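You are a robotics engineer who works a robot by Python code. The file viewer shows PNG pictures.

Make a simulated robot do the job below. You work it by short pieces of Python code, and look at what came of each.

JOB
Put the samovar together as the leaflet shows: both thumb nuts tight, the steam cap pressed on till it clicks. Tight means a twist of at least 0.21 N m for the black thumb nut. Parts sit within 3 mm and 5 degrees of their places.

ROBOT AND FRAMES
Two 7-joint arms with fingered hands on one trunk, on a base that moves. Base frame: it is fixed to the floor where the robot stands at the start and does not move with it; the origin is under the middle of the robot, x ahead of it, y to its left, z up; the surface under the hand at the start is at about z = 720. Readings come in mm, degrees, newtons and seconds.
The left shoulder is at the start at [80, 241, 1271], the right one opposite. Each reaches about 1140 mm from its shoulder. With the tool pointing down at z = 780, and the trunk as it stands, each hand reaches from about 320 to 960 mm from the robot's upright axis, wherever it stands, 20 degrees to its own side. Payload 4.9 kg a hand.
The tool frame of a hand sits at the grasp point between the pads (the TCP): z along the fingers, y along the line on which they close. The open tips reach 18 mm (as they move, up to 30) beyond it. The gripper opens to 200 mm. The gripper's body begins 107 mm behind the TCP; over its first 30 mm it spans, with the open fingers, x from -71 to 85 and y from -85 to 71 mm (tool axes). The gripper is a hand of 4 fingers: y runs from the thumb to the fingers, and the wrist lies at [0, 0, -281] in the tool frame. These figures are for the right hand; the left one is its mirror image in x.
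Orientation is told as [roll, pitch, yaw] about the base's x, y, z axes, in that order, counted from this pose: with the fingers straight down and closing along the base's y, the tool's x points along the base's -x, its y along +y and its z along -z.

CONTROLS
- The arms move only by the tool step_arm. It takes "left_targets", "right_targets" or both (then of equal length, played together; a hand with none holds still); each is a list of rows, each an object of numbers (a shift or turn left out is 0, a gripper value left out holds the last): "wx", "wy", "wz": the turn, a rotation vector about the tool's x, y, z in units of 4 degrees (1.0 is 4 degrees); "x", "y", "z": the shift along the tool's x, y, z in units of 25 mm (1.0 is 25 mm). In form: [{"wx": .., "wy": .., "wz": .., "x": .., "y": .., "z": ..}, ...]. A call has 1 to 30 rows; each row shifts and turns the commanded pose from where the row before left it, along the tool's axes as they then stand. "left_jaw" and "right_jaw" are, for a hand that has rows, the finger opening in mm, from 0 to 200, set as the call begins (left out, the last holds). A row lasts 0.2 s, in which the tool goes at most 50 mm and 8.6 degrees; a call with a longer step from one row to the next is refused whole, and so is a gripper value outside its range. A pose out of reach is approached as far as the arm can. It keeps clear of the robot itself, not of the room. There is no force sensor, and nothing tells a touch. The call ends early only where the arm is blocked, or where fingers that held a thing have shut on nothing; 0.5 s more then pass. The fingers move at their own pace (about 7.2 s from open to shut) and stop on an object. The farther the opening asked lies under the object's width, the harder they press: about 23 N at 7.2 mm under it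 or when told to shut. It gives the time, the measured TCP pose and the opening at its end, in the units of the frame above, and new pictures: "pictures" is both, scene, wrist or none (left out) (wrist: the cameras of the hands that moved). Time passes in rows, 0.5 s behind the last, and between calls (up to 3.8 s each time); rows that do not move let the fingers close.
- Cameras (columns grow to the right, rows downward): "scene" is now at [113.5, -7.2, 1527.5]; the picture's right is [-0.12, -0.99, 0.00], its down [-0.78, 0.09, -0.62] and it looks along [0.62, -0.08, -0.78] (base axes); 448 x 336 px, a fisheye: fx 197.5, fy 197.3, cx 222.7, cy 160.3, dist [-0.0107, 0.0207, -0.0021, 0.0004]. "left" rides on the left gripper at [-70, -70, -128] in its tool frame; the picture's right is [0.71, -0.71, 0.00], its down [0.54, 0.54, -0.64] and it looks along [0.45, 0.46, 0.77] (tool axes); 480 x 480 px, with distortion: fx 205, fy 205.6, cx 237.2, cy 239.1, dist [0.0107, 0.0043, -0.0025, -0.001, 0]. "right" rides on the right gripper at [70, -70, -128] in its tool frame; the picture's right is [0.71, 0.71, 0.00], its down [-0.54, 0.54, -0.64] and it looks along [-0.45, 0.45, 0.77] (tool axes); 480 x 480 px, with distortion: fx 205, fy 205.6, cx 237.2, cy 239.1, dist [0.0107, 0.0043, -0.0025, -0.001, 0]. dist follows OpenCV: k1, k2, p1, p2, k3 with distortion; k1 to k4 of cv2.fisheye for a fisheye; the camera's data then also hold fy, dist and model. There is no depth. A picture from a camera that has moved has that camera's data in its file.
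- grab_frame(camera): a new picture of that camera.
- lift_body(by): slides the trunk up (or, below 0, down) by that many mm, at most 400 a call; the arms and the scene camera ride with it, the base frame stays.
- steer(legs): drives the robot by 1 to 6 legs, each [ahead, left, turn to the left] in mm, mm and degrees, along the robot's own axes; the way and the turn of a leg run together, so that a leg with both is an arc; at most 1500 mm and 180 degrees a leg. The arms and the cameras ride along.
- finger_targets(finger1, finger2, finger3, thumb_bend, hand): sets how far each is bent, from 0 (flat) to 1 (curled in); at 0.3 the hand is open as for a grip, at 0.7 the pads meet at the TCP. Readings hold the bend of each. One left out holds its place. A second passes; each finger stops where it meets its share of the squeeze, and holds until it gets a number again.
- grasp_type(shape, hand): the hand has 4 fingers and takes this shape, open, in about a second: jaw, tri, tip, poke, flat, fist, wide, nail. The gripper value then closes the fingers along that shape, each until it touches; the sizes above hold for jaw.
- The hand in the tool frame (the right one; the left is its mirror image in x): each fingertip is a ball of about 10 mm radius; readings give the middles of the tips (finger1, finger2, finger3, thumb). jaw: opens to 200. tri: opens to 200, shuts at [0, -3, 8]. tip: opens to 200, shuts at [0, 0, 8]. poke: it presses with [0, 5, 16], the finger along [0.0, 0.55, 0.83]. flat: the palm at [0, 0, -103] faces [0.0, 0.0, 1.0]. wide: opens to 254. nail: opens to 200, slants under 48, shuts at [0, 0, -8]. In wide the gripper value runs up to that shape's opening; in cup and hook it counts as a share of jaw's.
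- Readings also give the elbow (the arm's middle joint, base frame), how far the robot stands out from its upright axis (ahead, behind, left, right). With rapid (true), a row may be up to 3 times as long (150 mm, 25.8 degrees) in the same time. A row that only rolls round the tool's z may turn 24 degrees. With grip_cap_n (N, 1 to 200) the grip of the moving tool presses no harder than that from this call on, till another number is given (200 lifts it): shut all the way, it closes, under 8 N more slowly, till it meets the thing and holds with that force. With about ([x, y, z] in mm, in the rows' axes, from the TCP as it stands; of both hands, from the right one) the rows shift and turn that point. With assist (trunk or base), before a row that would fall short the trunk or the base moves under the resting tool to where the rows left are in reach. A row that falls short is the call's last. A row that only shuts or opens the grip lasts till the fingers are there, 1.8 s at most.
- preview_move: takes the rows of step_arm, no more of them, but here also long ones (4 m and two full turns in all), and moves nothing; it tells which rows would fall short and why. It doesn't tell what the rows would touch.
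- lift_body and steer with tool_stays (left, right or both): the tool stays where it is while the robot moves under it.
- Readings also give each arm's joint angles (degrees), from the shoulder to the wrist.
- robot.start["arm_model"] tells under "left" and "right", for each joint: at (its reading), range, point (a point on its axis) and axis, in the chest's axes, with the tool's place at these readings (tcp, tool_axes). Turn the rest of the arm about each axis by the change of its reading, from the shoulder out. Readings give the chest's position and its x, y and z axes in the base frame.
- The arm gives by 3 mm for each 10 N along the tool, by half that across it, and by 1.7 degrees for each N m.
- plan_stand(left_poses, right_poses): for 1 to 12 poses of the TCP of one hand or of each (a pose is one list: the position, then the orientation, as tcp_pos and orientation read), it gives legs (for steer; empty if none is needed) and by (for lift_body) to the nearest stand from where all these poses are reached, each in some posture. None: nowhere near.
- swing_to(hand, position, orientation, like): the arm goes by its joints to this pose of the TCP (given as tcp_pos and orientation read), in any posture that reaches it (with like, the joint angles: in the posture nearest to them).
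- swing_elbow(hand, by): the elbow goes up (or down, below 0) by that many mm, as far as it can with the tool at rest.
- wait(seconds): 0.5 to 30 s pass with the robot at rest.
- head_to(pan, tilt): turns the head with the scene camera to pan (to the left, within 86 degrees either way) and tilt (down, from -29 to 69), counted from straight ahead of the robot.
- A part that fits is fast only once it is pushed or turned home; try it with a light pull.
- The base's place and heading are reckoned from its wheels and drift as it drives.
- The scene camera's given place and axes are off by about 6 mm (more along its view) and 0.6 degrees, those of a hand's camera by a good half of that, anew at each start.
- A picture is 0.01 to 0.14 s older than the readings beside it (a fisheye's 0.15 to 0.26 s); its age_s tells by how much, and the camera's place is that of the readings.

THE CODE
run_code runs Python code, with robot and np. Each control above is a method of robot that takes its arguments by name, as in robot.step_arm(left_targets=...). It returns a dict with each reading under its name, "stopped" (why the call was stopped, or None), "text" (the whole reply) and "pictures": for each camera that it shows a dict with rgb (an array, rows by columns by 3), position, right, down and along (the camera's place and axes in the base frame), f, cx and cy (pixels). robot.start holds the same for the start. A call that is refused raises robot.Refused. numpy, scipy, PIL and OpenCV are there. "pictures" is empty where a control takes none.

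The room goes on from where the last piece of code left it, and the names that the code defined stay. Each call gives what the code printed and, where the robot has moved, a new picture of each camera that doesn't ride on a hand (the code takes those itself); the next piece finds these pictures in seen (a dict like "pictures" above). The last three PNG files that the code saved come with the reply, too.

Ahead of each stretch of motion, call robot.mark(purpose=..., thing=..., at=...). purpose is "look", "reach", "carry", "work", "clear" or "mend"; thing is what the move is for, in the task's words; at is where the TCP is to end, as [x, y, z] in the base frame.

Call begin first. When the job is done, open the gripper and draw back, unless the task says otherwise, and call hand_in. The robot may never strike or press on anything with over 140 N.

Request:
begin()

```text
The code runs in /workdir/runs/start0.
time_s: 0.0
left_tcp_pos: [386.7, 819.3, 1073.2]
left_orientation: [-0.1, 0.0, 0.0]
left_gripper_width: 199.6
left_shape: jaw
left_bend: [0.3, 0.3, 0.3, 0.3]
left_fingertips: [[-109.8, 0.0, 8.3], [0.2, 110.1, 7.6], [110.5, 0.1, 8.6], [-0.3, -109.6, 7.6]]
left_joint angles: [101.4, 77.1, -64.4, 91.9, 76.6, -115.3, 74.6]
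left_elbow: [30.8, 679.9, 1188.9]
right_tcp_pos: [626.8, -255.8, 1069.2]
right_orientation: [-0.1, 0.1, 0.0]
right_gripper_width: 200.0
right_shape: jaw
right_bend: [0.3, 0.3, 0.3, 0.3]
right_fingertips: [[108.7, -0.7, 7.7], [-0.3, 109.2, 8.1], [-109.0, 0.3, 8.3], [-0.2, -109.8, 7.9]]
right_joint angles: [50.4, 76.1, -68.0, 112.2, 84.5, -115.2, -32.2]
right_elbow: [388.0, -553.5, 1178.3]
trunk travel left (down, up): [-289.0, 551.0]
robot x, y, heading: [1.1, -3.7, -0.1]
stands out: [747.0, 300.0, 941.0, 643.0]
chest position: [4.3, 2.5, 1271.3]
chest axes: [[1.0, 0.0, -0.0032], [0.0, 1.0, -0.0015], [0.0032, 0.0015, 1.0]]
head pan, tilt: [-6.9, 51.5]
at 0 s; pictures: scene
```

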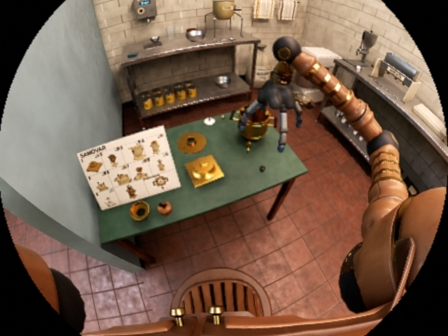

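```python
from PIL import Image
import cv2, json
print(robot.start.keys())
print(robot.start['text'])
print(robot.start['arm_model'])
def save(p,name,s=2,crop=None):
    a=p['rgb'] if isinstance(p,dict) else p
    if crop: a=a[crop[1]:crop[3],crop[0]:crop[2]]
    Image.fromarray(a).resize((int(a.shape[1]*s),int(a.shape[0]*s)),Image.LANCZOS).save(name)
P={}
for c in ['scene','left','right']:
    r=robot.grab_frame(camera=c)
    P[c]=r['pictures'][c]
    print({k:v for k,v in P[c].items() if k!='rgb'})
    save(P[c],c+'.png',3 if c=='scene' else 2)
```

```text
dict_keys(['stopped', 'text', 'time_s', 'left_tcp_pos', 'left_orientation', 'left_gripper_width', 'left_shape', 'left_bend', 'left_fingertips', 'left_joint angles', 'left_elbow', 'right_tcp_pos', 'right_orientation', 'right_gripper_width', 'right_shape', 'right_bend', 'right_fingertips', 'right_joint angles', 'right_elbow', 'trunk travel left (down, up)', 'robot x, y, heading', 'stands out', 'chest position', 'chest axes', 'head pan, tilt', 'pictures', 'arm_model'])
time_s: 0.0
left_tcp_pos: [386.7, 819.3, 1073.2]
left_orientation: [-0.1, 0.0, 0.0]
left_gripper_width: 199.6
left_shape: jaw
left_bend: [0.3, 0.3, 0.3, 0.3]
left_fingertips: [[-109.8, 0.0, 8.3], [0.2, 110.1, 7.6], [110.5, 0.1, 8.6], [-0.3, -109.6, 7.6]]
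left_joint angles: [101.4, 77.1, -64.4, 91.9, 76.6, -115.3, 74.6]
left_elbow: [30.8, 679.9, 1188.9]
right_tcp_pos: [626.8, -255.8, 1069.2]
right_orientation: [-0.1, 0.1, 0.0]
right_gripper_width: 200.0
right_shape: jaw
right_bend: [0.3, 0.3, 0.3, 0.3]
right_fingertips: [[108.7, -0.7, 7.7], [-0.3, 109.2, 8.1], [-109.0, 0.3, 8.3], [-0.2, -109.8, 7.9]]
right_joint angles: [50.4, 76.1, -68.0, 112.2, 84.5, -115.2, -32.2]
right_elbow: [388.0, -553.5, 1178.3]
trunk travel left (down, up): [-289.0, 551.0]
robot x, y, heading: [1.1, -3.7, -0.1]
stands out: [747.0, 300.0, 941.0, 643.0]
chest position: [4.3, 2.5, 1271.3]
chest axes: [[1.0, 0.0, -0.0032], [0.0, 1.0, -0.0015], [0.0032, 0.0015, 1.0]]
head pan, tilt: [-6.9, 51.5]
{'left': {'at': [101.36, 77.11, -64.39, 91.91, 76.64, -115.25, 74.59], 'range': [[-107.0, 107.0], [-66.0, 124.0], [-147.0, 147.0], [2.0, 147.0], [-164.0, 164.0], [-115.0, 115.0], [-172.0, 172.0]], 'point': [[75.6, 238.8, 111.1], [76.0, 239.0, 0.8], [50.3, 367.2, -29.0], [26.2, 677.8, -81.0], [134.4, 749.3, -32.6], [378.5, 816.6, 88.6], [378.9, 816.7, 18.6]], 'axis': [[-0.0032, -0.0015, 1.0], [0.9804, 0.1969, 0.0034], [0.1912, -0.9561, 0.2221], [0.4662, -0.1107, -0.8777], [-0.8697, -0.2395, -0.4317], [0.2657, -0.964, -0.0006], [-0.0053, -0.002, 1.0]], 'slides': [False, False, False, False, False, False, False], 'tcp': [380.0, 817.1, -192.1], 'tool_axes': [[-1.0, -0.0001, -0.0053], [-0.0001, 1.0, 0.002], [0.0053, 0.002, -1.0]]}, 'right': {'at': [50.42, 76.12, -68.02, 112.23, 84.54, -115.24, -32.16], 'range': [[-107.0, 107.0], [-66.0, 124.0], [-147.0, 147.0], [2.0, 147.0], [-164.0, 164.0], [-115.0, 115.0], [-172.0, 172.0]], 'point': [[75.6, -243.1, 110.3], [76.0, -242.9, 0.0], [159.1, -343.2, -32.1], [384.8, -555.8, -91.7], [484.0, -475.2, -38.4], [618.5, -260.4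, 82.3], [618.8, -260.3, 12.3]], 'axis': [[0.0032, 0.0015, -1.0], [-0.7707, -0.6372, -0.0034], [0.6193, -0.7478, -0.2391], [-0.1496, -0.4114, 0.8991], [0.4792, 0.7652, 0.4299], [0.8467, -0.5321, 0.0033], [0.0048, 0.0014, -1.0]], 'slides': [False, False, False, False, False, False, False], 'tcp': [619.8, -260.0, -198.4], 'tool_axes': [[-1.0, -0.0003, -0.0048], [-0.0003, 1.0, 0.0014], [0.0048, 0.0014, -1.0]]}}
{'position': array([ 113.5,   -7.2, 1527.5]), 'right': array([-0.121 , -0.9927,  0.0019]), 'down': array([-0.7785,  0.0937, -0.6206]), 'along': array([ 0.6158, -0.0766, -0.7841]), 'f': 197.5, 'cx': 222.7, 'cy': 160.3, 'fy': 197.3, 'dist': array([-0.0107,  0.0207, -0.0021,  0.0004]), 'model': 'fisheye', 'age_s': 0.198}
{'position': array([ 456.6,  750. , 1203.9]), 'right': array([-7.067e-01, -7.077e-01,  4.000e-04]), 'down': array([-0.5417,  0.5413,  0.6431]), 'along': array([-0.4553,  0.4542, -0.7658]), 'f': 205.0, 'cx': 237.2, 'cy': 239.1, 'fy': 205.6, 'dist': array([ 0.0107,  0.0043, -0.0025, -0.001 ,  0.    ]), 'model': 'radial', 'age_s': 0.02}
{'position': array([ 558.2, -326.5, 1197.9]), 'right': array([-7.064e-01,  7.078e-01, -5.000e-04]), 'down': array([0.5427, 0.5421, 0.6415]), 'along': array([ 0.4542,  0.453 , -0.7672]), 'f': 205.0, 'cx': 237.2, 'cy': 239.1, 'fy': 205.6, 'dist': array([ 0.0107,  0.0043, -0.0025, -0.001 ,  0.    ]), 'model': 'radial', 'age_s': 0.02}
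at 0 s; pictures: scene.png, left.png, right.png
```

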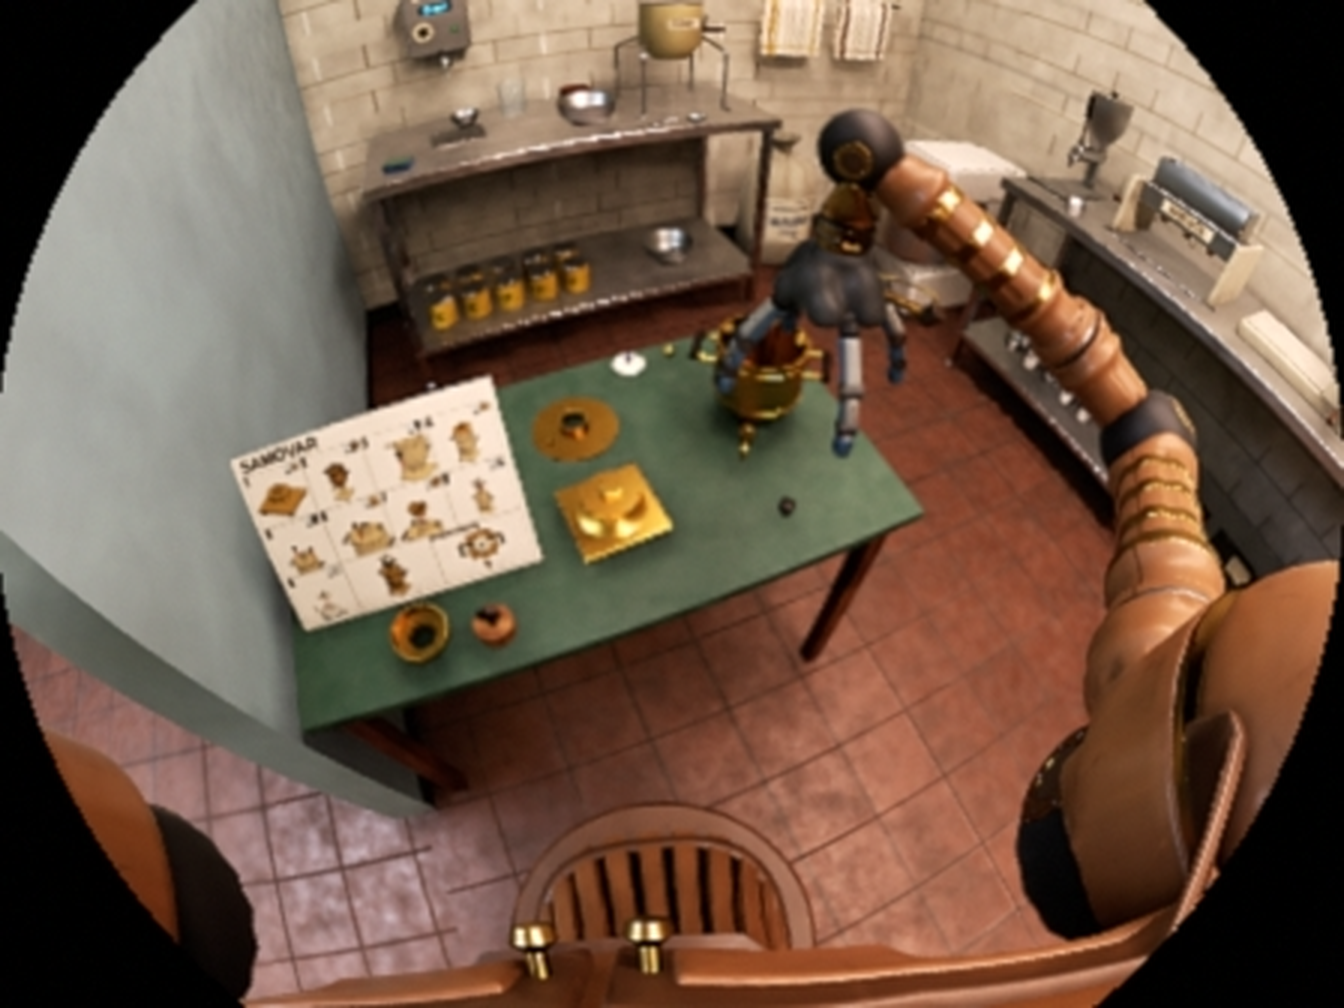

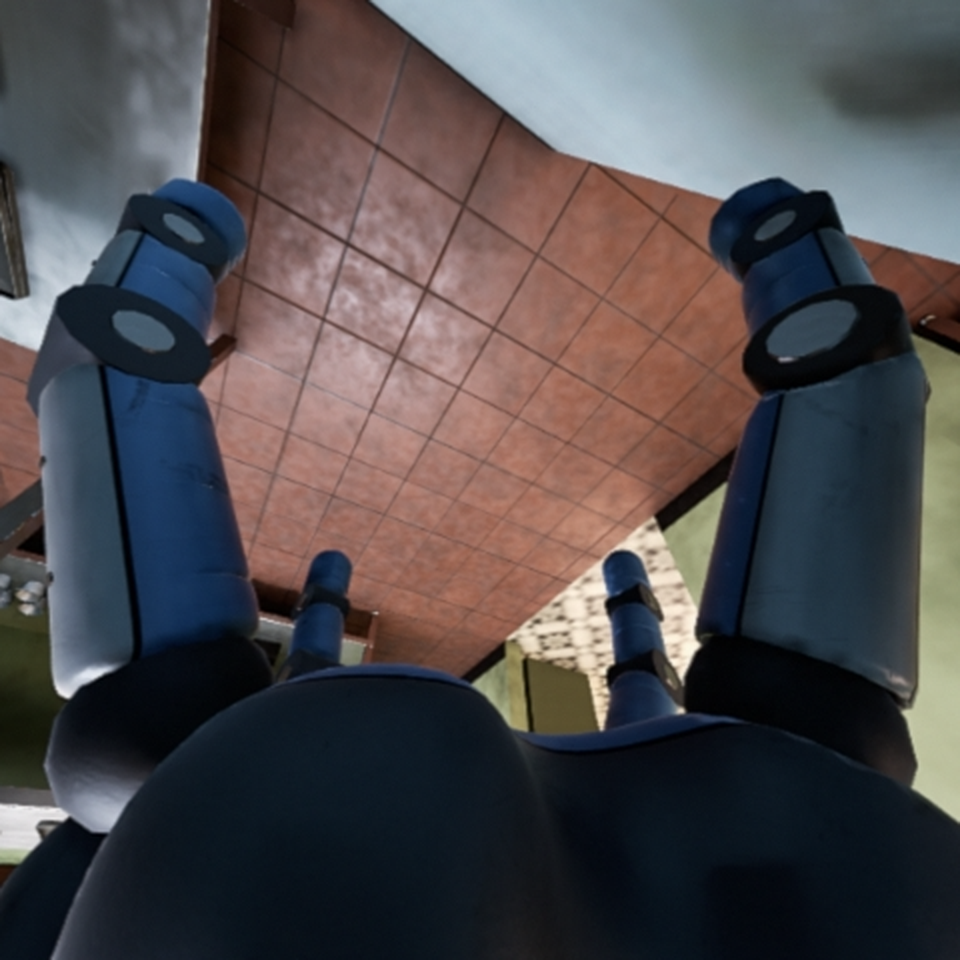

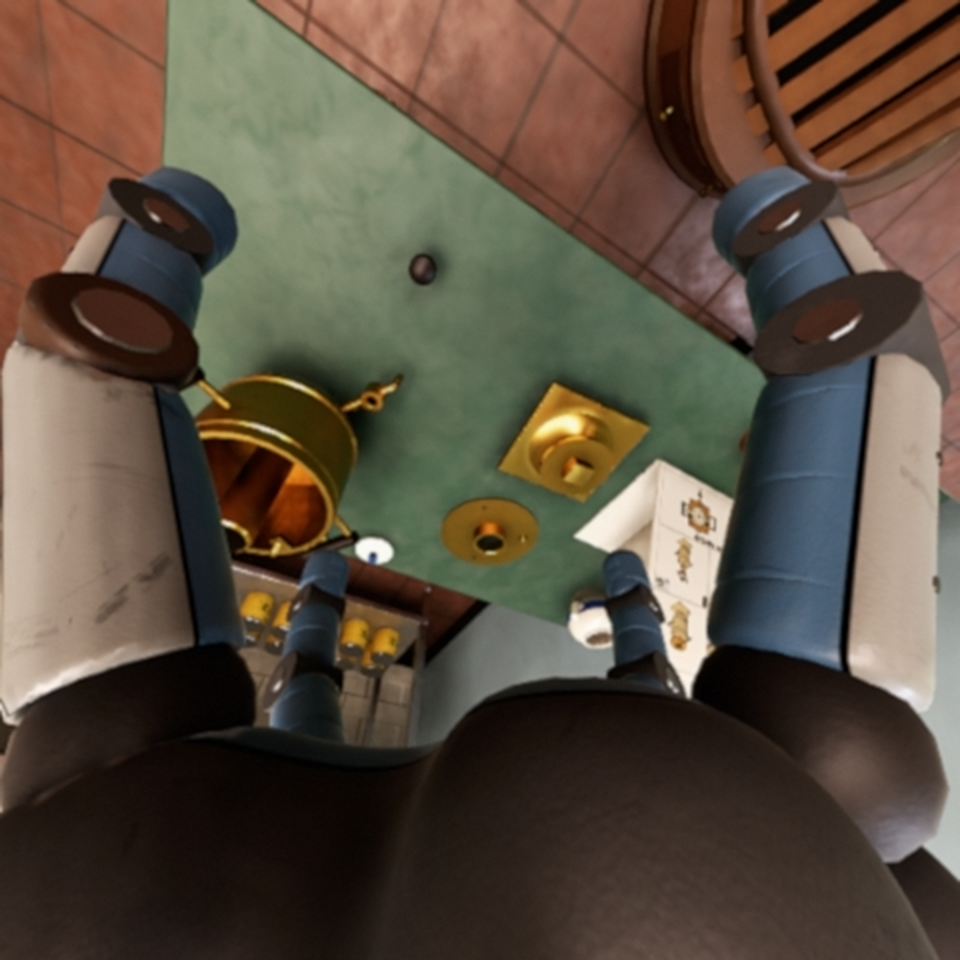

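```python
def avg(c,n=6):
    ps=[robot.grab_frame(camera=c)['pictures'][c] for i in range(n)]
    p=dict(ps[-1]); A=np.array([q['rgb'].astype(float) for q in ps]); p['sd']=A.std(0).mean(); p['rgb']=A.mean(0).round().astype(np.uint8); return p
S0=avg('scene',8); R0=avg('right',8)
print(S0['sd'],R0['sd'])
def Kof(p): return np.array([[p['f'],0,p['cx']],[0,p['fy'],p['cy']],[0,0,1.]])
def Rc(p): return np.array([p['right'],p['down'],p['along']]).T
def proj(p,X):
    X=np.atleast_2d(np.array(X,float)); c=(X-p['position'])@Rc(p)
    if p['model']=='fisheye':
        r=np.hypot(c[:,0],c[:,1])+1e-12; th=np.arctan2(r,c[:,2]); k=p['dist']
        td=th*(1+k[0]*th**2+k[1]*th**4+k[2]*th**6+k[3]*th**8)
        x=c[:,0]/r*td;y=c[:,1]/r*td
    else:
        a=c[:,0]/c[:,2];b=c[:,1]/c[:,2];k1,k2,p1,p2,k3=p['dist'];r2=a*a+b*b;d=1+k1*r2+k2*r2**2+k3*r2**3
        x=a*d+2*p1*a*b+p2*(r2+2*a*a);y=b*d+p1*(r2+2*b*b)+2*p2*a*b
    return np.c_[x*p['f']+p['cx'],y*p['fy']+p['cy']]
def ray(p,uv):
    uv=np.array(uv,float).reshape(-1,1,2)
    n=(cv2.fisheye.undistortPoints(uv,Kof(p),np.array(p['dist'])) if p['model']=='fisheye' else cv2.undistortPoints(uv,Kof(p),np.array(p['dist']))).reshape(-1,2)
    d=np.c_[n,np.ones(len(n))]@Rc(p).T
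    d/=np.linalg.norm(d,axis=1)[:,None]
    return d if len(d)>1 else d[0]
def onz(p,uv,z):
    d=ray(p,uv); t=(z-p['position'][2])/d[...,2]; return p['position']+d*(t[...,None] if d.ndim>1 else t)
def tri(obs):
    A=np.zeros((3,3));b=np.zeros(3)
    for p,uv in obs:
        d=ray(p,uv);M=np.eye(3)-np.outer(d,d);A+=M;b+=M@p['position']
    X=np.linalg.solve(A,b)
    return X,[np.round(proj(p,X)[0]-uv,1) for p,uv in obs]
def view(p,target,fov=40,size=900,up=(0,0,1),name=None):
    d=np.array(target,float)-p['position'];d/=np.linalg.norm(d);r=np.cross(d,up);r/=np.linalg.norm(r);dn=np.cross(d,r)
    f=size/2/np.tan(np.radians(fov/2));u,v=np.meshgrid(np.arange(size),np.arange(size))
    D=d+((u-size/2)/f)[...,None]*r+((v-size/2)/f)[...,None]*dn
    uv=proj(p,p['position']+D.reshape(-1,3)*100).reshape(size,size,2).astype(np.float32)
    im=cv2.remap(p['rgb'],uv[...,0],uv[...,1],cv2.INTER_LANCZOS4)
    q=dict(rgb=im,position=p['position'],right=r,down=dn,along=d,f=f,fy=f,cx=size/2,cy=size/2,dist=np.zeros(5),model='radial')
    if name: Image.fromarray(im).save(name)
    return q
np.set_printoptions(precision=1,suppress=True)
save(S0,'a.png',10,(70,118,190,228))
save(S0,'b.png',9,(170,95,310,195))
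save(R0,'c.png',4,(80,110,380,350))
for n,uv in dict(c1=(921,513),c2=(303,731),base=(614,515),lid=(575,428),nut=(786,507),body=(757,400),white=(628,365),nut2=(669,350),crown=(420,635),cap=(493,625),l1=(305,630),l2=(542,560)).items():
    print(n,onz(S0,(np.array(uv)+.5)/3-.5,720))
print(onz(S0,np.array([(432,812),(365,320)])/3,0))
```

```text
0.6694441101481448 2.2543409168445154
c1 [ 624.  -522.4  720. ]
c2 [333.5 526.2 720. ]
base [688.6  13.9 720. ]
lid [898.5  75.3 720. ]
nut [ 669.6 -277.4  720. ]
body [ 932.8 -284.4  720. ]
white [1068.7  -38.4  720. ]
nut2 [1107.9 -129.8  720. ]
crown [493.2 333.8 720. ]
cap [503.6 213.8 720. ]
l1 [508.4 551.9 720. ]
l2 [613.2 135.8 720. ]
[[ 308.3  576.8    0. ]
 [2491.2 1198.1    0. ]]
at 0 s; pictures: a.png, b.png, c.png
```

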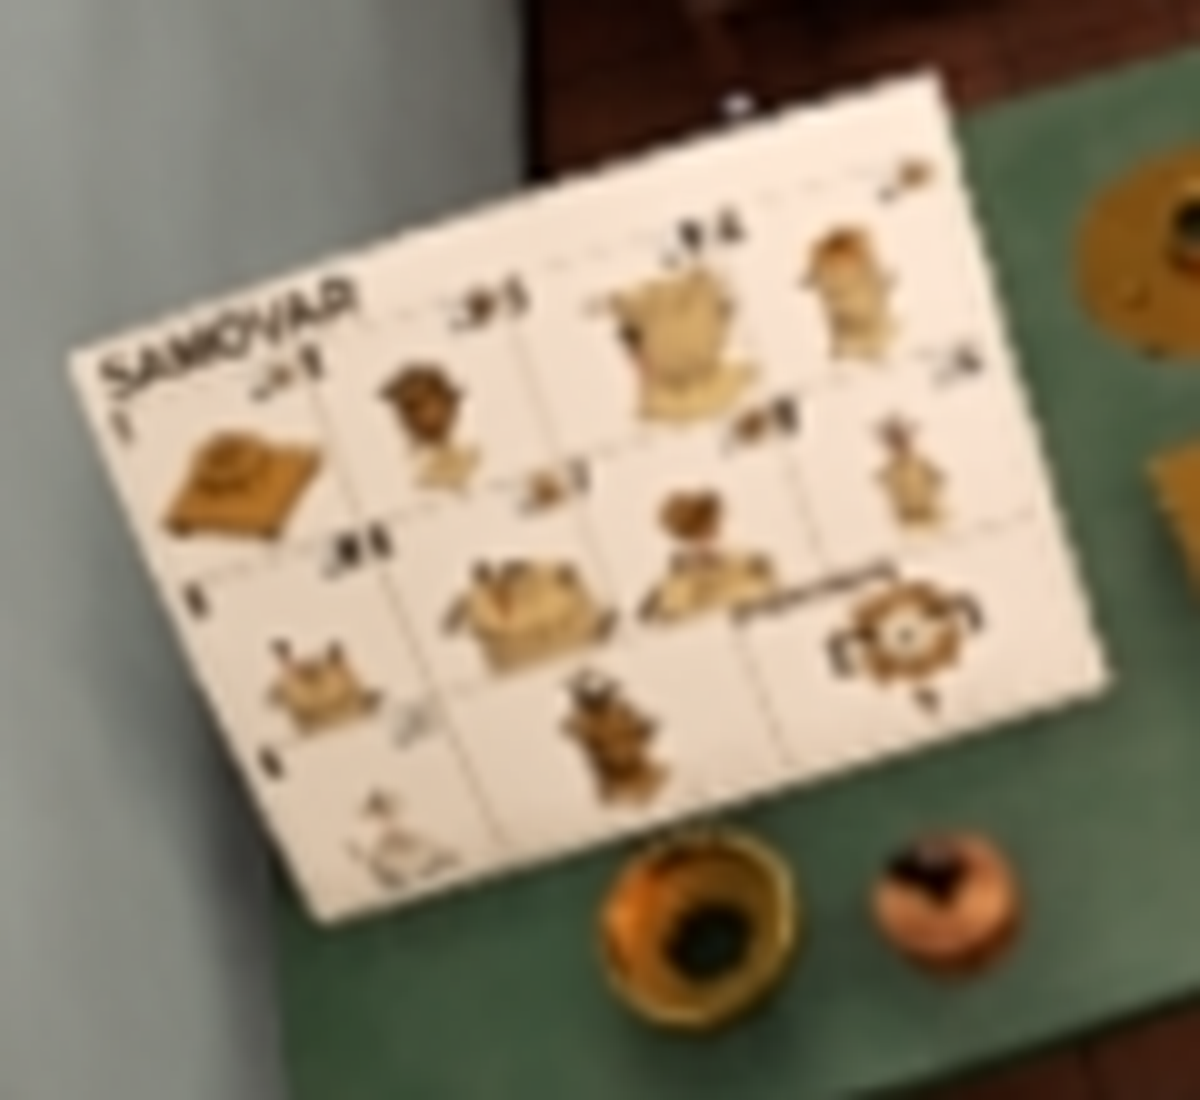

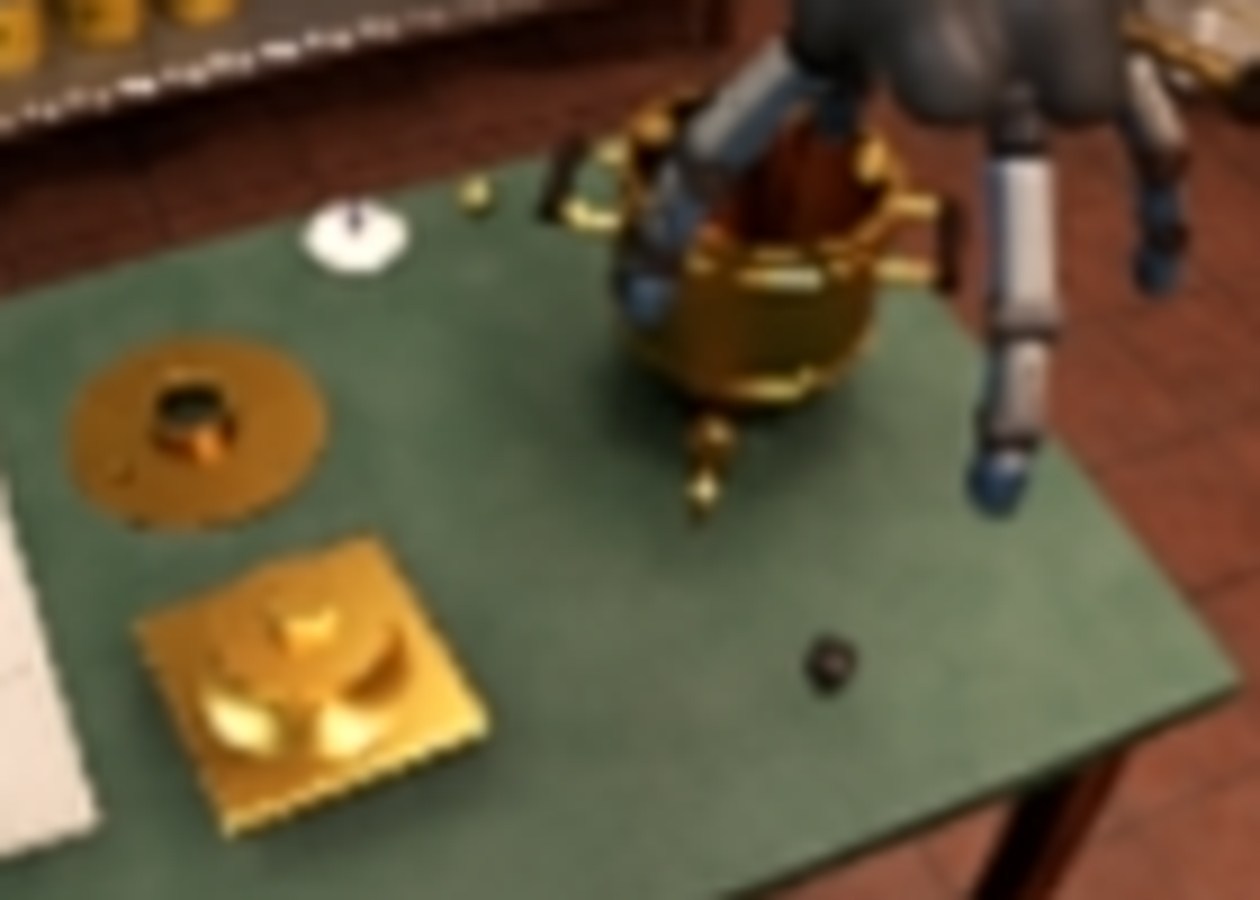

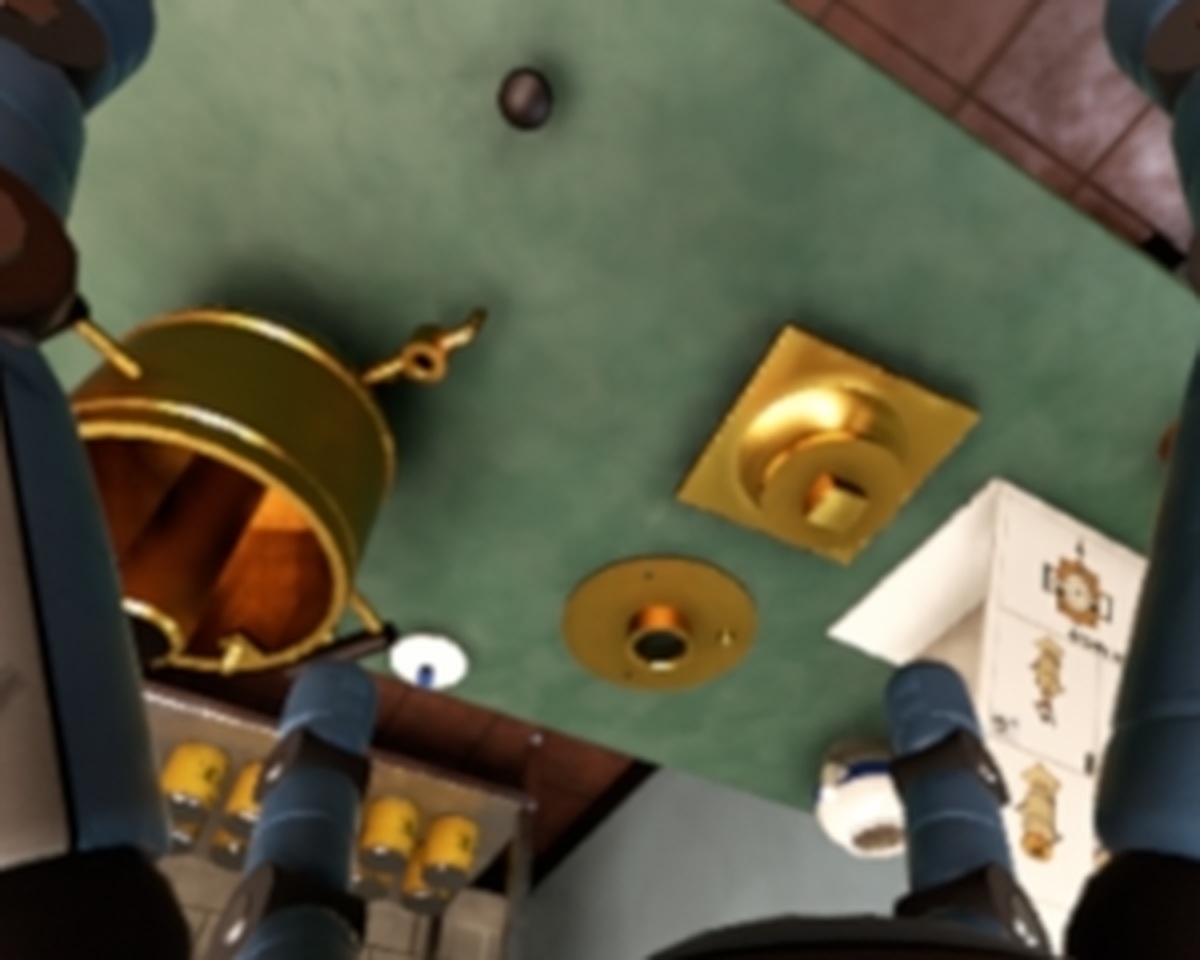

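```python
L0=P['left']
print(onz(L0,np.array([(365,0),(553,150)])/2,0))
print('wall vertical edges dirs', [ (lambda d:np.degrees(np.arctan2(d[1],d[0])))(ray(S0,np.array(u)/3)) for u in [(10,622),(200,718),(300,762),(432,812),(30,680),(200,755),(410,818)]])
print(onz(S0,np.array([(432,812),(410,818)])/3,0))
def cz(u,crop,s): return (np.array(u)+.5)/s-.5+np.array(crop[:2])
cb=(170,95);cc=(80,110);ca=(70,118)
for n,a,b in [('nut',(830,663),(526,97)),('baseFR',(492,728),(790,323)),('baseFL',(228,838),(982,413)),('baseBL',(132,625),(847,566)),('baseBR',(372,533),(677,497)),('lidtop',(192,402),(659,649)),('potlid',(356,237),(429,660)),('tap',(713,432),(424,361)),('handleLnear',(548,215),(392,632))]:
    print(n,tri([(S0,cz(a,cb,9)),(R0,cz(b,cc,4))]))
print('leaf BR',tri([(S0,cz((1115,685),ca,10)),(R0,cz((997,478),cc,4))]))
for z in (850,900,950): print(z,onz(S0,[cz((65,358),ca,10),cz((938,68),ca,10)],z))
for z in (100,200,300,400): print(z,onz(S0,np.array([660,803])/3,z), onz(R0,np.array([(645,60),(670,160),(705,197)])/2,z))
```

```text
[[729.6 771.4   0. ]
 [301.9 649.5   0. ]]
wall vertical edges dirs [np.float64(75.05800328661991), np.float64(73.1432174388134), np.float64(72.37624959245673), np.float64(71.55155048774681), np.float64(78.65228053724867), np.float64(77.46884231863649), np.float64(74.70974257519573)]
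[[308.3 576.8   0. ]
 [290.3 639.4   0. ]]
nut (array([ 680.4, -285. ,  705.5]), [array([0.4, 0.3]), array([0.1, 1.2])])
baseFR (array([657.5, -82.5, 712.7]), [array([-0., -0.]), array([ 0. , -0.1])])
baseFL (array([604.9,  66.7, 711.2]), [array([-0.1, -0.2]), array([ 0.1, -0.4])])
baseBL (array([754.8, 117.6, 713.5]), [array([-0.2, -0.4]), array([ 0.2, -0.7])])
baseBR (array([806.6, -28.8, 711.6]), [array([0., 0.]), array([ 0., -0.])])
lidtop (array([927.3,  78.1, 719.3]), [array([-0.1, -0.3]), array([ 0.2, -0.6])])
potlid (array([1110.1,  -40.3,  692.2]), [array([-0.1, -0.4]), array([ 0.4, -0.7])])
tap (array([ 824.4, -239.1,  753.3]), [array([0.2, 0.3]), array([-0.1,  0.8])])
handleLnear (array([ 951.2, -153.3,  831.6]), [array([-0.1, -0.5]), array([ 0.5, -1. ])])
leaf BR (array([627.8, 136.2, 700.1]), [array([-0.1, -0.1]), array([ 0.1, -0.3])])
850 [[792.8 734.5 850. ]
 [928.6 213.5 850. ]]
900 [[742.6 679.8 900. ]
 [868.4 197.2 900. ]]
950 [[692.5 625.  950. ]
 [808.3 180.9 950. ]]
100 [292.8 -13.  100. ] [[ 266.8 -166.9  100. ]
 [ 303.2    0.5  100. ]
 [ 280.   114.3  100. ]]
200 [280.2 -12.6 200. ] [[ 293.3 -181.4  200. ]
 [ 326.4  -29.3  200. ]
 [ 305.3   74.2  200. ]]
300 [267.6 -12.2 300. ] [[ 319.9 -196.   300. ]
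 [ 349.6  -59.1  300. ]
 [ 330.7   34.   300. ]]
400 [255.1 -11.7 400. ] [[ 346.4 -210.5  400. ]
 [ 372.9  -88.9  400. ]
 [ 356.    -6.1  400. ]]
at 0 s; pictures: none, as the robot has not moved
```

```python
from scipy.spatial.transform import Rotation as Rot, Slerp
from scipy.interpolate import CubicSpline, PchipInterpolator
RD=np.diag([-1.,1,-1])
def Rof(o): return Rot.from_euler('xyz',o,degrees=True).as_matrix()@RD
def oof(R): return Rot.from_matrix(R@RD).as_euler('xyz',degrees=True)
def Ryaw(y,tilt=0,head=0):
    # fingers down, yaw y; fingers leaned by tilt toward heading 'head'
    h=np.radians(head); ax=np.array([np.sin(h),-np.cos(h),0])
    return Rot.from_rotvec(ax*np.radians(tilt)).as_matrix()@Rof([0,0,y])
last=robot.start
CMD={h:(np.array(last[h+'_tcp_pos'],float),Rof(last[h+'_orientation'])) for h in ('left','right')}
def meas(h='right'): return np.array(last[h+'_tcp_pos'],float),Rof(last[h+'_orientation'])
def sync(h='right'): CMD[h]=meas(h)
def path(wps,h='right',v=36,w=7,blend=40,start=None,ease=True):
    p0,R0_=start or CMD[h]; Ps=[p0];Rs=[R0_]
    for p,R in wps: Ps.append(np.array(p,float)); Rs.append(Rs[-1] if R is None else R)
    Ps=np.array(Ps); n=len(Ps)
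    rr=Rot.from_matrix(Rs)
    L=np.linalg.norm(np.diff(Ps,axis=0),axis=1)
    c=np.maximum(np.maximum(L/v,np.degrees((rr[:-1].inv()*rr[1:]).magnitude())/w),1e-4)
    T=np.r_[0,np.cumsum(c)]; sl=Slerp(T,rr)
    def pos(t):
        for i in range(1,n-1):
            a=min(c[i-1]/2,blend/max(L[i-1],1e-6)*c[i-1]); b=min(c[i]/2,blend/max(L[i],1e-6)*c[i])
            if T[i]-a<t<T[i]+b:
                A=Ps[i]+(Ps[i-1]-Ps[i])*a/c[i-1];B=Ps[i]+(Ps[i+1]-Ps[i])*b/c[i]
                ss=np.linspace(0,1,50); tt=(1-ss)**2*(T[i]-a)+2*ss*(1-ss)*T[i]+ss**2*(T[i]+b); s=np.interp(t,tt,ss)
                return (1-s)**2*A+2*s*(1-s)*Ps[i]+s*s*B
        return np.array([np.interp(t,T,Ps[:,k]) for k in range(3)])
    N=1
    while True:
        k=np.arange(N); wt=np.minimum(1,np.minimum(k+1,N-k)/2.5) if ease else np.ones(N)
        if wt.sum()>=T[-1]-1e-9: break
        N+=1
    ts=np.minimum(np.cumsum(wt)/wt.sum()*T[-1],T[-1])
    return [(pos(t),sl(t).as_matrix()) for t in ts]
def rows_of(poses,h='right',start=None):
    p,R=start or CMD[h]; rows=[]
    for q,Q in poses:
        d=R.T@(q-p)/25; wv=np.degrees(Rot.from_matrix(R.T@Q).as_rotvec())/4
        rows.append(dict(x=float(d[0]),y=float(d[1]),z=float(d[2]),wx=float(wv[0]),wy=float(wv[1]),wz=float(wv[2]))); p,R=q,Q
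    return rows
def show(r,h='right'):
    print('t',r['time_s'],'stop',r['stopped'],'| tcp',r[h+'_tcp_pos'],r[h+'_orientation'],'| cmd',CMD[h][0],oof(CMD[h][1]),'| w',r[h+'_gripper_width'],r[h+'_bend'])
    print('   tips',r[h+'_fingertips'],'q',r[h+'_joint angles'],'elbow',r[h+'_elbow'],'chest',r['chest position'])
def run(poses,h='right',jaw=None,**kw):
    global last
    for i in range(0,len(poses),30):
        ch=poses[i:i+30]; a={h+'_targets':rows_of(ch,h)}
        if jaw is not None and i==0: a[h+'_jaw']=jaw
        r=robot.step_arm(**a,**kw); last=r; CMD[h]=ch[-1]
        if r['stopped']: print(r['text']); break
    show(r,h); return r
def go(wps,h='right',jaw=None,v=36,w=7,blend=40,ease=True,**kw): return run(path(wps,h,v,w,blend,ease=ease),h,jaw,**kw)
def prev(wps,h='right',**kw):
    ps=path(wps,h,**kw)
    if len(ps)>30: ps=[ps[int(i)] for i in np.linspace(0,len(ps)-1,30)]
    r=robot.preview_move(**{h+'_targets':rows_of(ps,h)}); print(len(ps),r['text']); return r
CAMT=np.array([70,-70,-128.])
Rl=Ryaw(-31,28,14); pl=np.array([405,303,990.])-Rl@CAMT
Rm=Ryaw(-18,10,27); pm=np.array([565,20,1040.])
print(pl,oof(Rl))
prev([(pm,Rm),(pl,Rl)])
nl=np.array([-.84,-.21,.5]); cl=np.array([645,365,843.])
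tipsW=np.array([[138,0,-9],[0,138,-9],[-138,0,-9],[0,-138,-9.]])
print([int(((tipsW@R.T+p-cl)@nl).min()) for p,R in path([(pm,Rm),(pl,Rl)])])
print(onz(L0,np.array([(230,345)])/2,0), onz(L0,np.array([(212,0),(197,180),(30,345)])/2,850))
```

```text
[548.1 338.7 923.5] [ 20.6 -19.4 -34.6]
19 every row is in reach
right fingertips at the last pose, as now bent (base frame): [[466.0, 396.0, 881.0], [598.0, 429.0, 954.0], [635.0, 279.0, 954.0], [503.0, 246.0, 881.0]]
[147, 147, 147, 148, 148, 149, 150, 151, 148, 142, 135, 127, 120, 112, 105, 98, 91, 85, 83]
[ 624.4 1615.8    0. ] [[ 596.3  817.8  850. ]
 [ 571.7  906.2  850. ]
 [ 625.7 1127.8  850. ]]
at 0 s; pictures: scene
```

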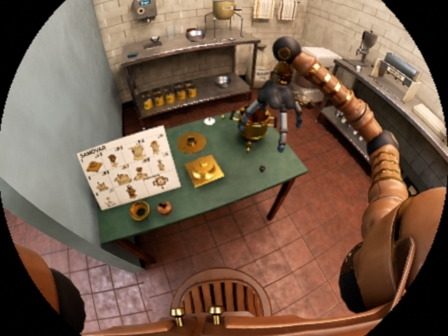

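```python
robot.mark(purpose='look',thing='leaflet',at=[float(x) for x in pl])
last=robot.grasp_type(shape='wide',hand='right'); show(last)
def snap(n=6,h='right'):
    p=avg(h,n); p['tcp'],p['R']=meas(h); p['cmd']=CMD[h]; p['tips']=np.array(last[h+'_fingertips']); return p
R0b=snap()
go([(pm,Rm)])
R1=snap(); S1=avg('scene',4)
go([(pl,Rl)])
R2=snap()
save(R1,'a.png',2.5); save(R2['rgb'][::-1,::-1],'b.png',3); save(S1,'c.png',9,(170,85,310,195))
```

```text
t 0.9 stop None | tcp [626.8, -255.5, 1069.1] [-0.2, 0.1, 0.0] | cmd [ 626.8 -255.8 1069.2] [-0.1  0.1  0. ] | w 251.1 [0.11, 0.11, 0.11, 0.0]
   tips [[138.3, -0.6, -8.1], [0.3, 138.7, -7.7], [-138.2, -0.2, -7.6], [0.3, -137.3, -11.0]] q [50.3, 76.1, -68.0, 112.2, 84.5, -115.3, -32.1] elbow [388.0, -553.5, 1178.3] chest [4.3, 2.5, 1271.3]
t 4.1 stop None | tcp [563.9, 18.8, 1039.6] [7.1, -7.0, -18.2] | cmd [ 565.   20. 1040.] [  7.1  -7.1 -18.4] | w 253.3 [0.11, 0.11, 0.11, 0.0]
   tips [[138.7, 0.0, -9.6], [-1.0, 137.8, -9.5], [-137.3, -0.3, -9.2], [0.5, -136.7, -11.6]] q [28.3, 87.3, -81.4, 120.8, 82.8, -94.3, 19.2] elbow [494.9, -416.8, 1253.1] chest [3.3, 2.7, 1267.9]
t 7.0 stop None | tcp [547.5, 336.9, 924.7] [20.5, -19.4, -34.6] | cmd [548.1 338.7 923.5] [ 20.6 -19.4 -34.6] | w 253.3 [0.11, 0.11, 0.11, 0.0]
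   tips [[138.7, 0.0, -9.6], [-1.0, 137.8, -9.5], [-137.3, -0.3, -9.2], [0.5, -136.7, -11.6]] q [-12.5, 81.6, -93.8, 94.8, 53.2, -89.0, 49.9] elbow [502.4, -103.2, 1204.2] chest [3.7, 4.1, 1269.6]
at 7 s; pictures: scene, a.png, b.png, c.png
```

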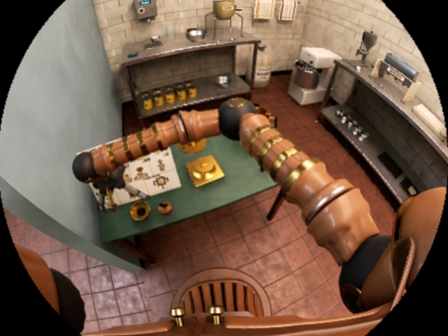

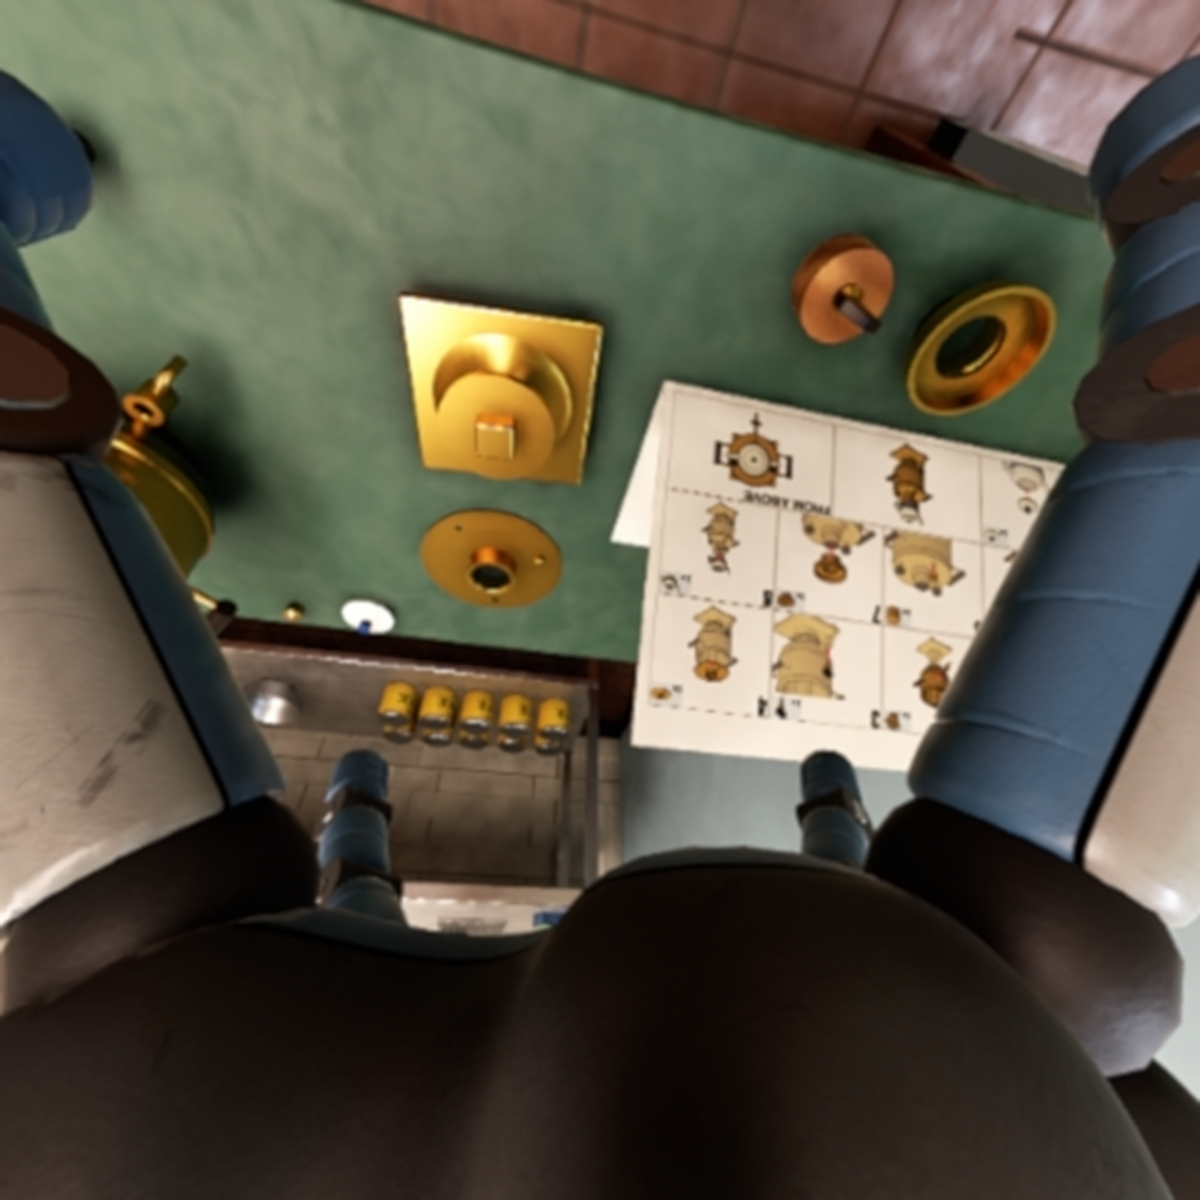

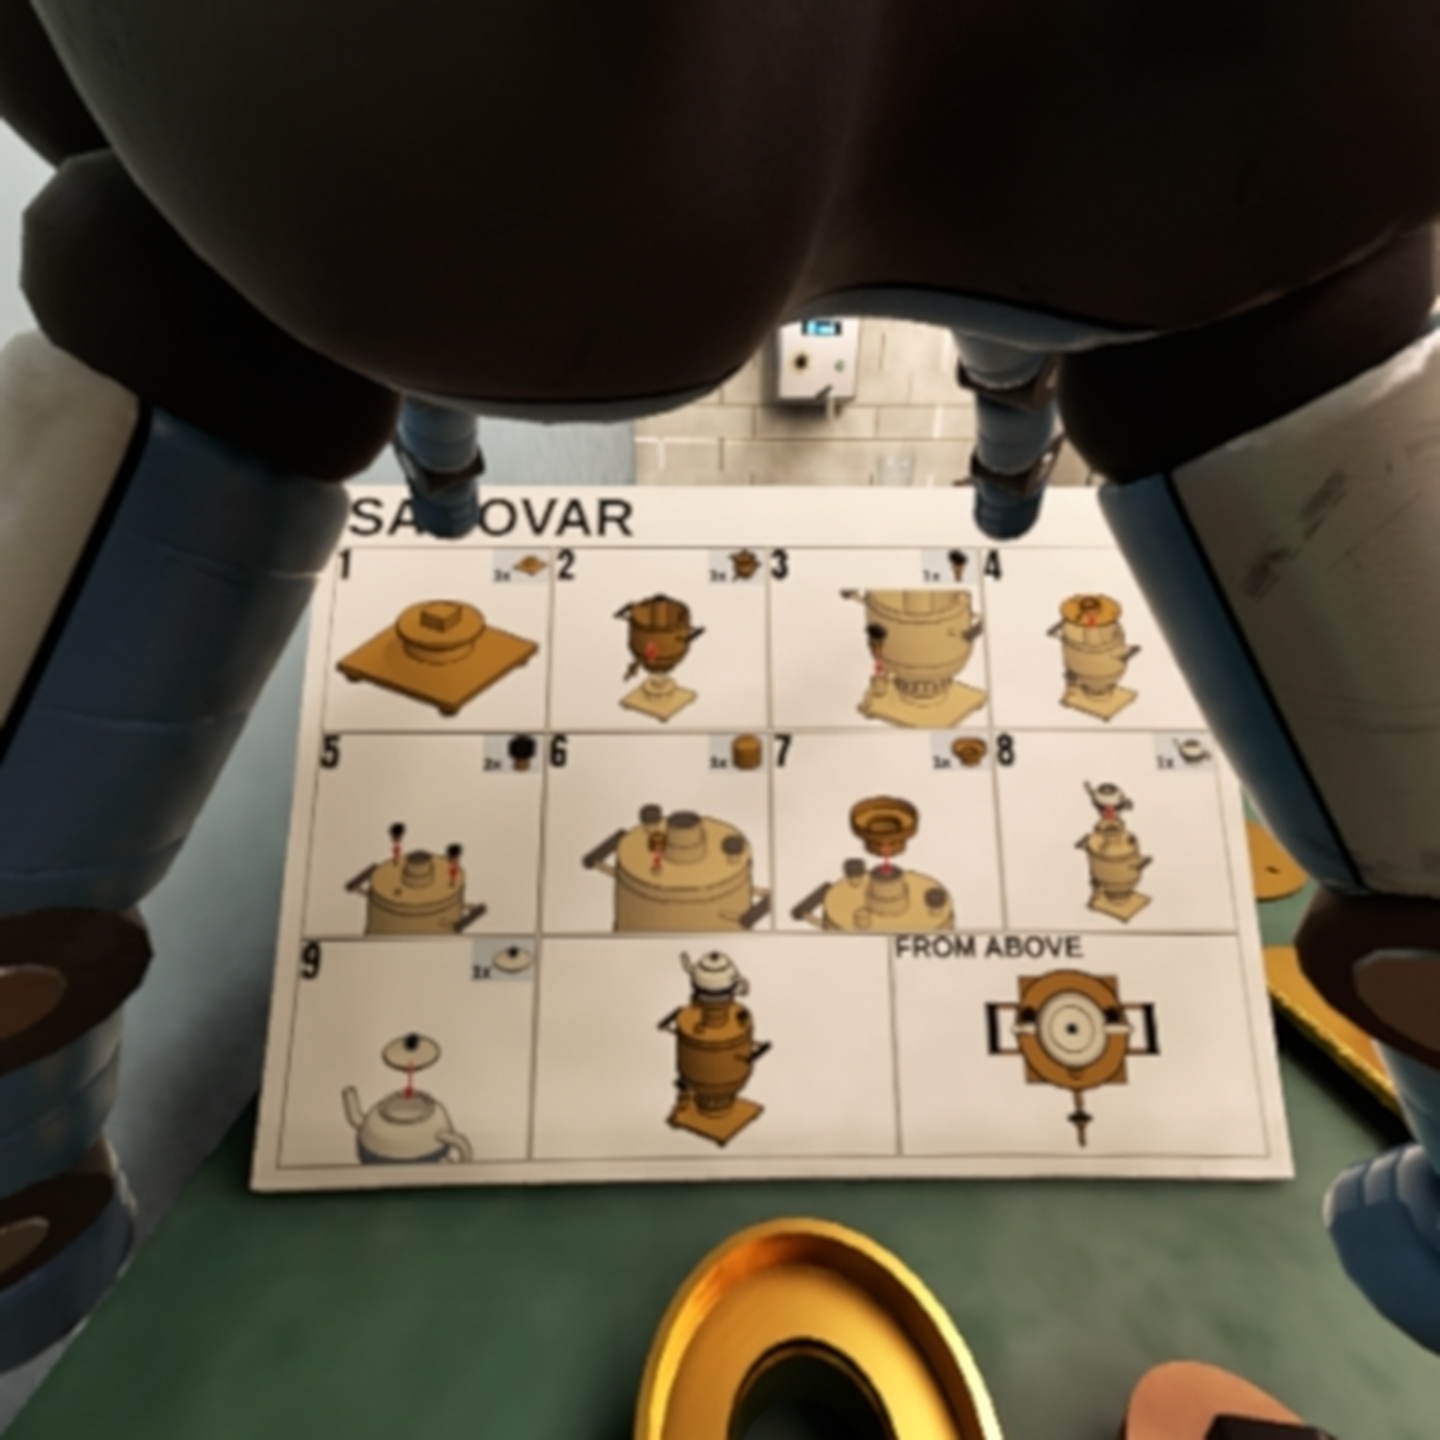

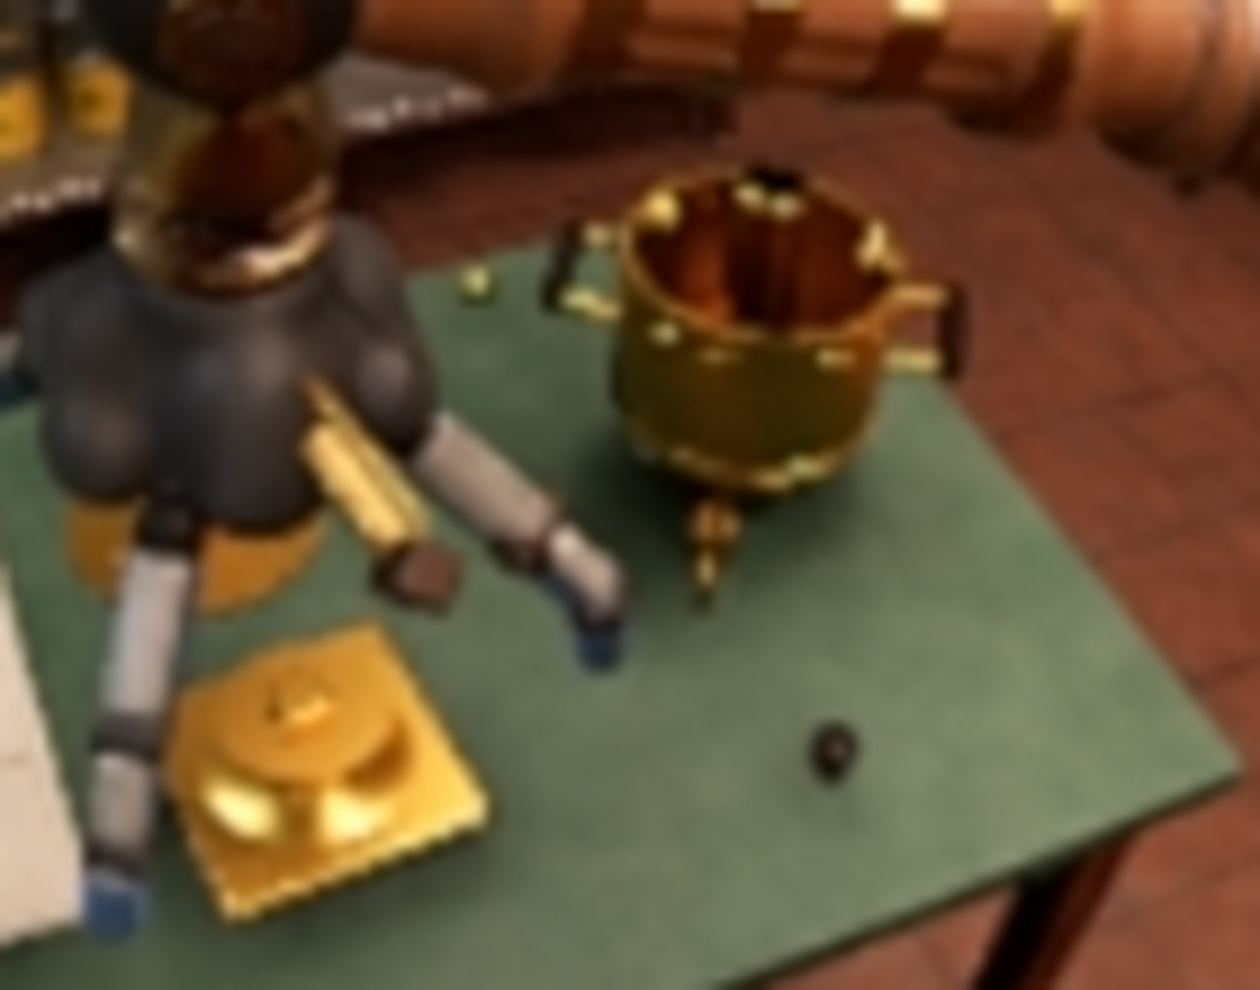

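```python
R2=snap(16)
def sharp(a,s=1.0,k=1.2):
    a=a.astype(float); return np.clip(a+k*(a-cv2.GaussianBlur(a,(0,0),s)),0,255).astype(np.uint8)
F=sharp(R2['rgb'][::-1,::-1])
save(F,'a.png',7,(180,178,390,248))
save(F,'b.png',5,(100,240,412,315))
save(F,'c.png',7,(200,308,410,388))
```

```text
at 7 s; pictures: a.png, b.png, c.png
```

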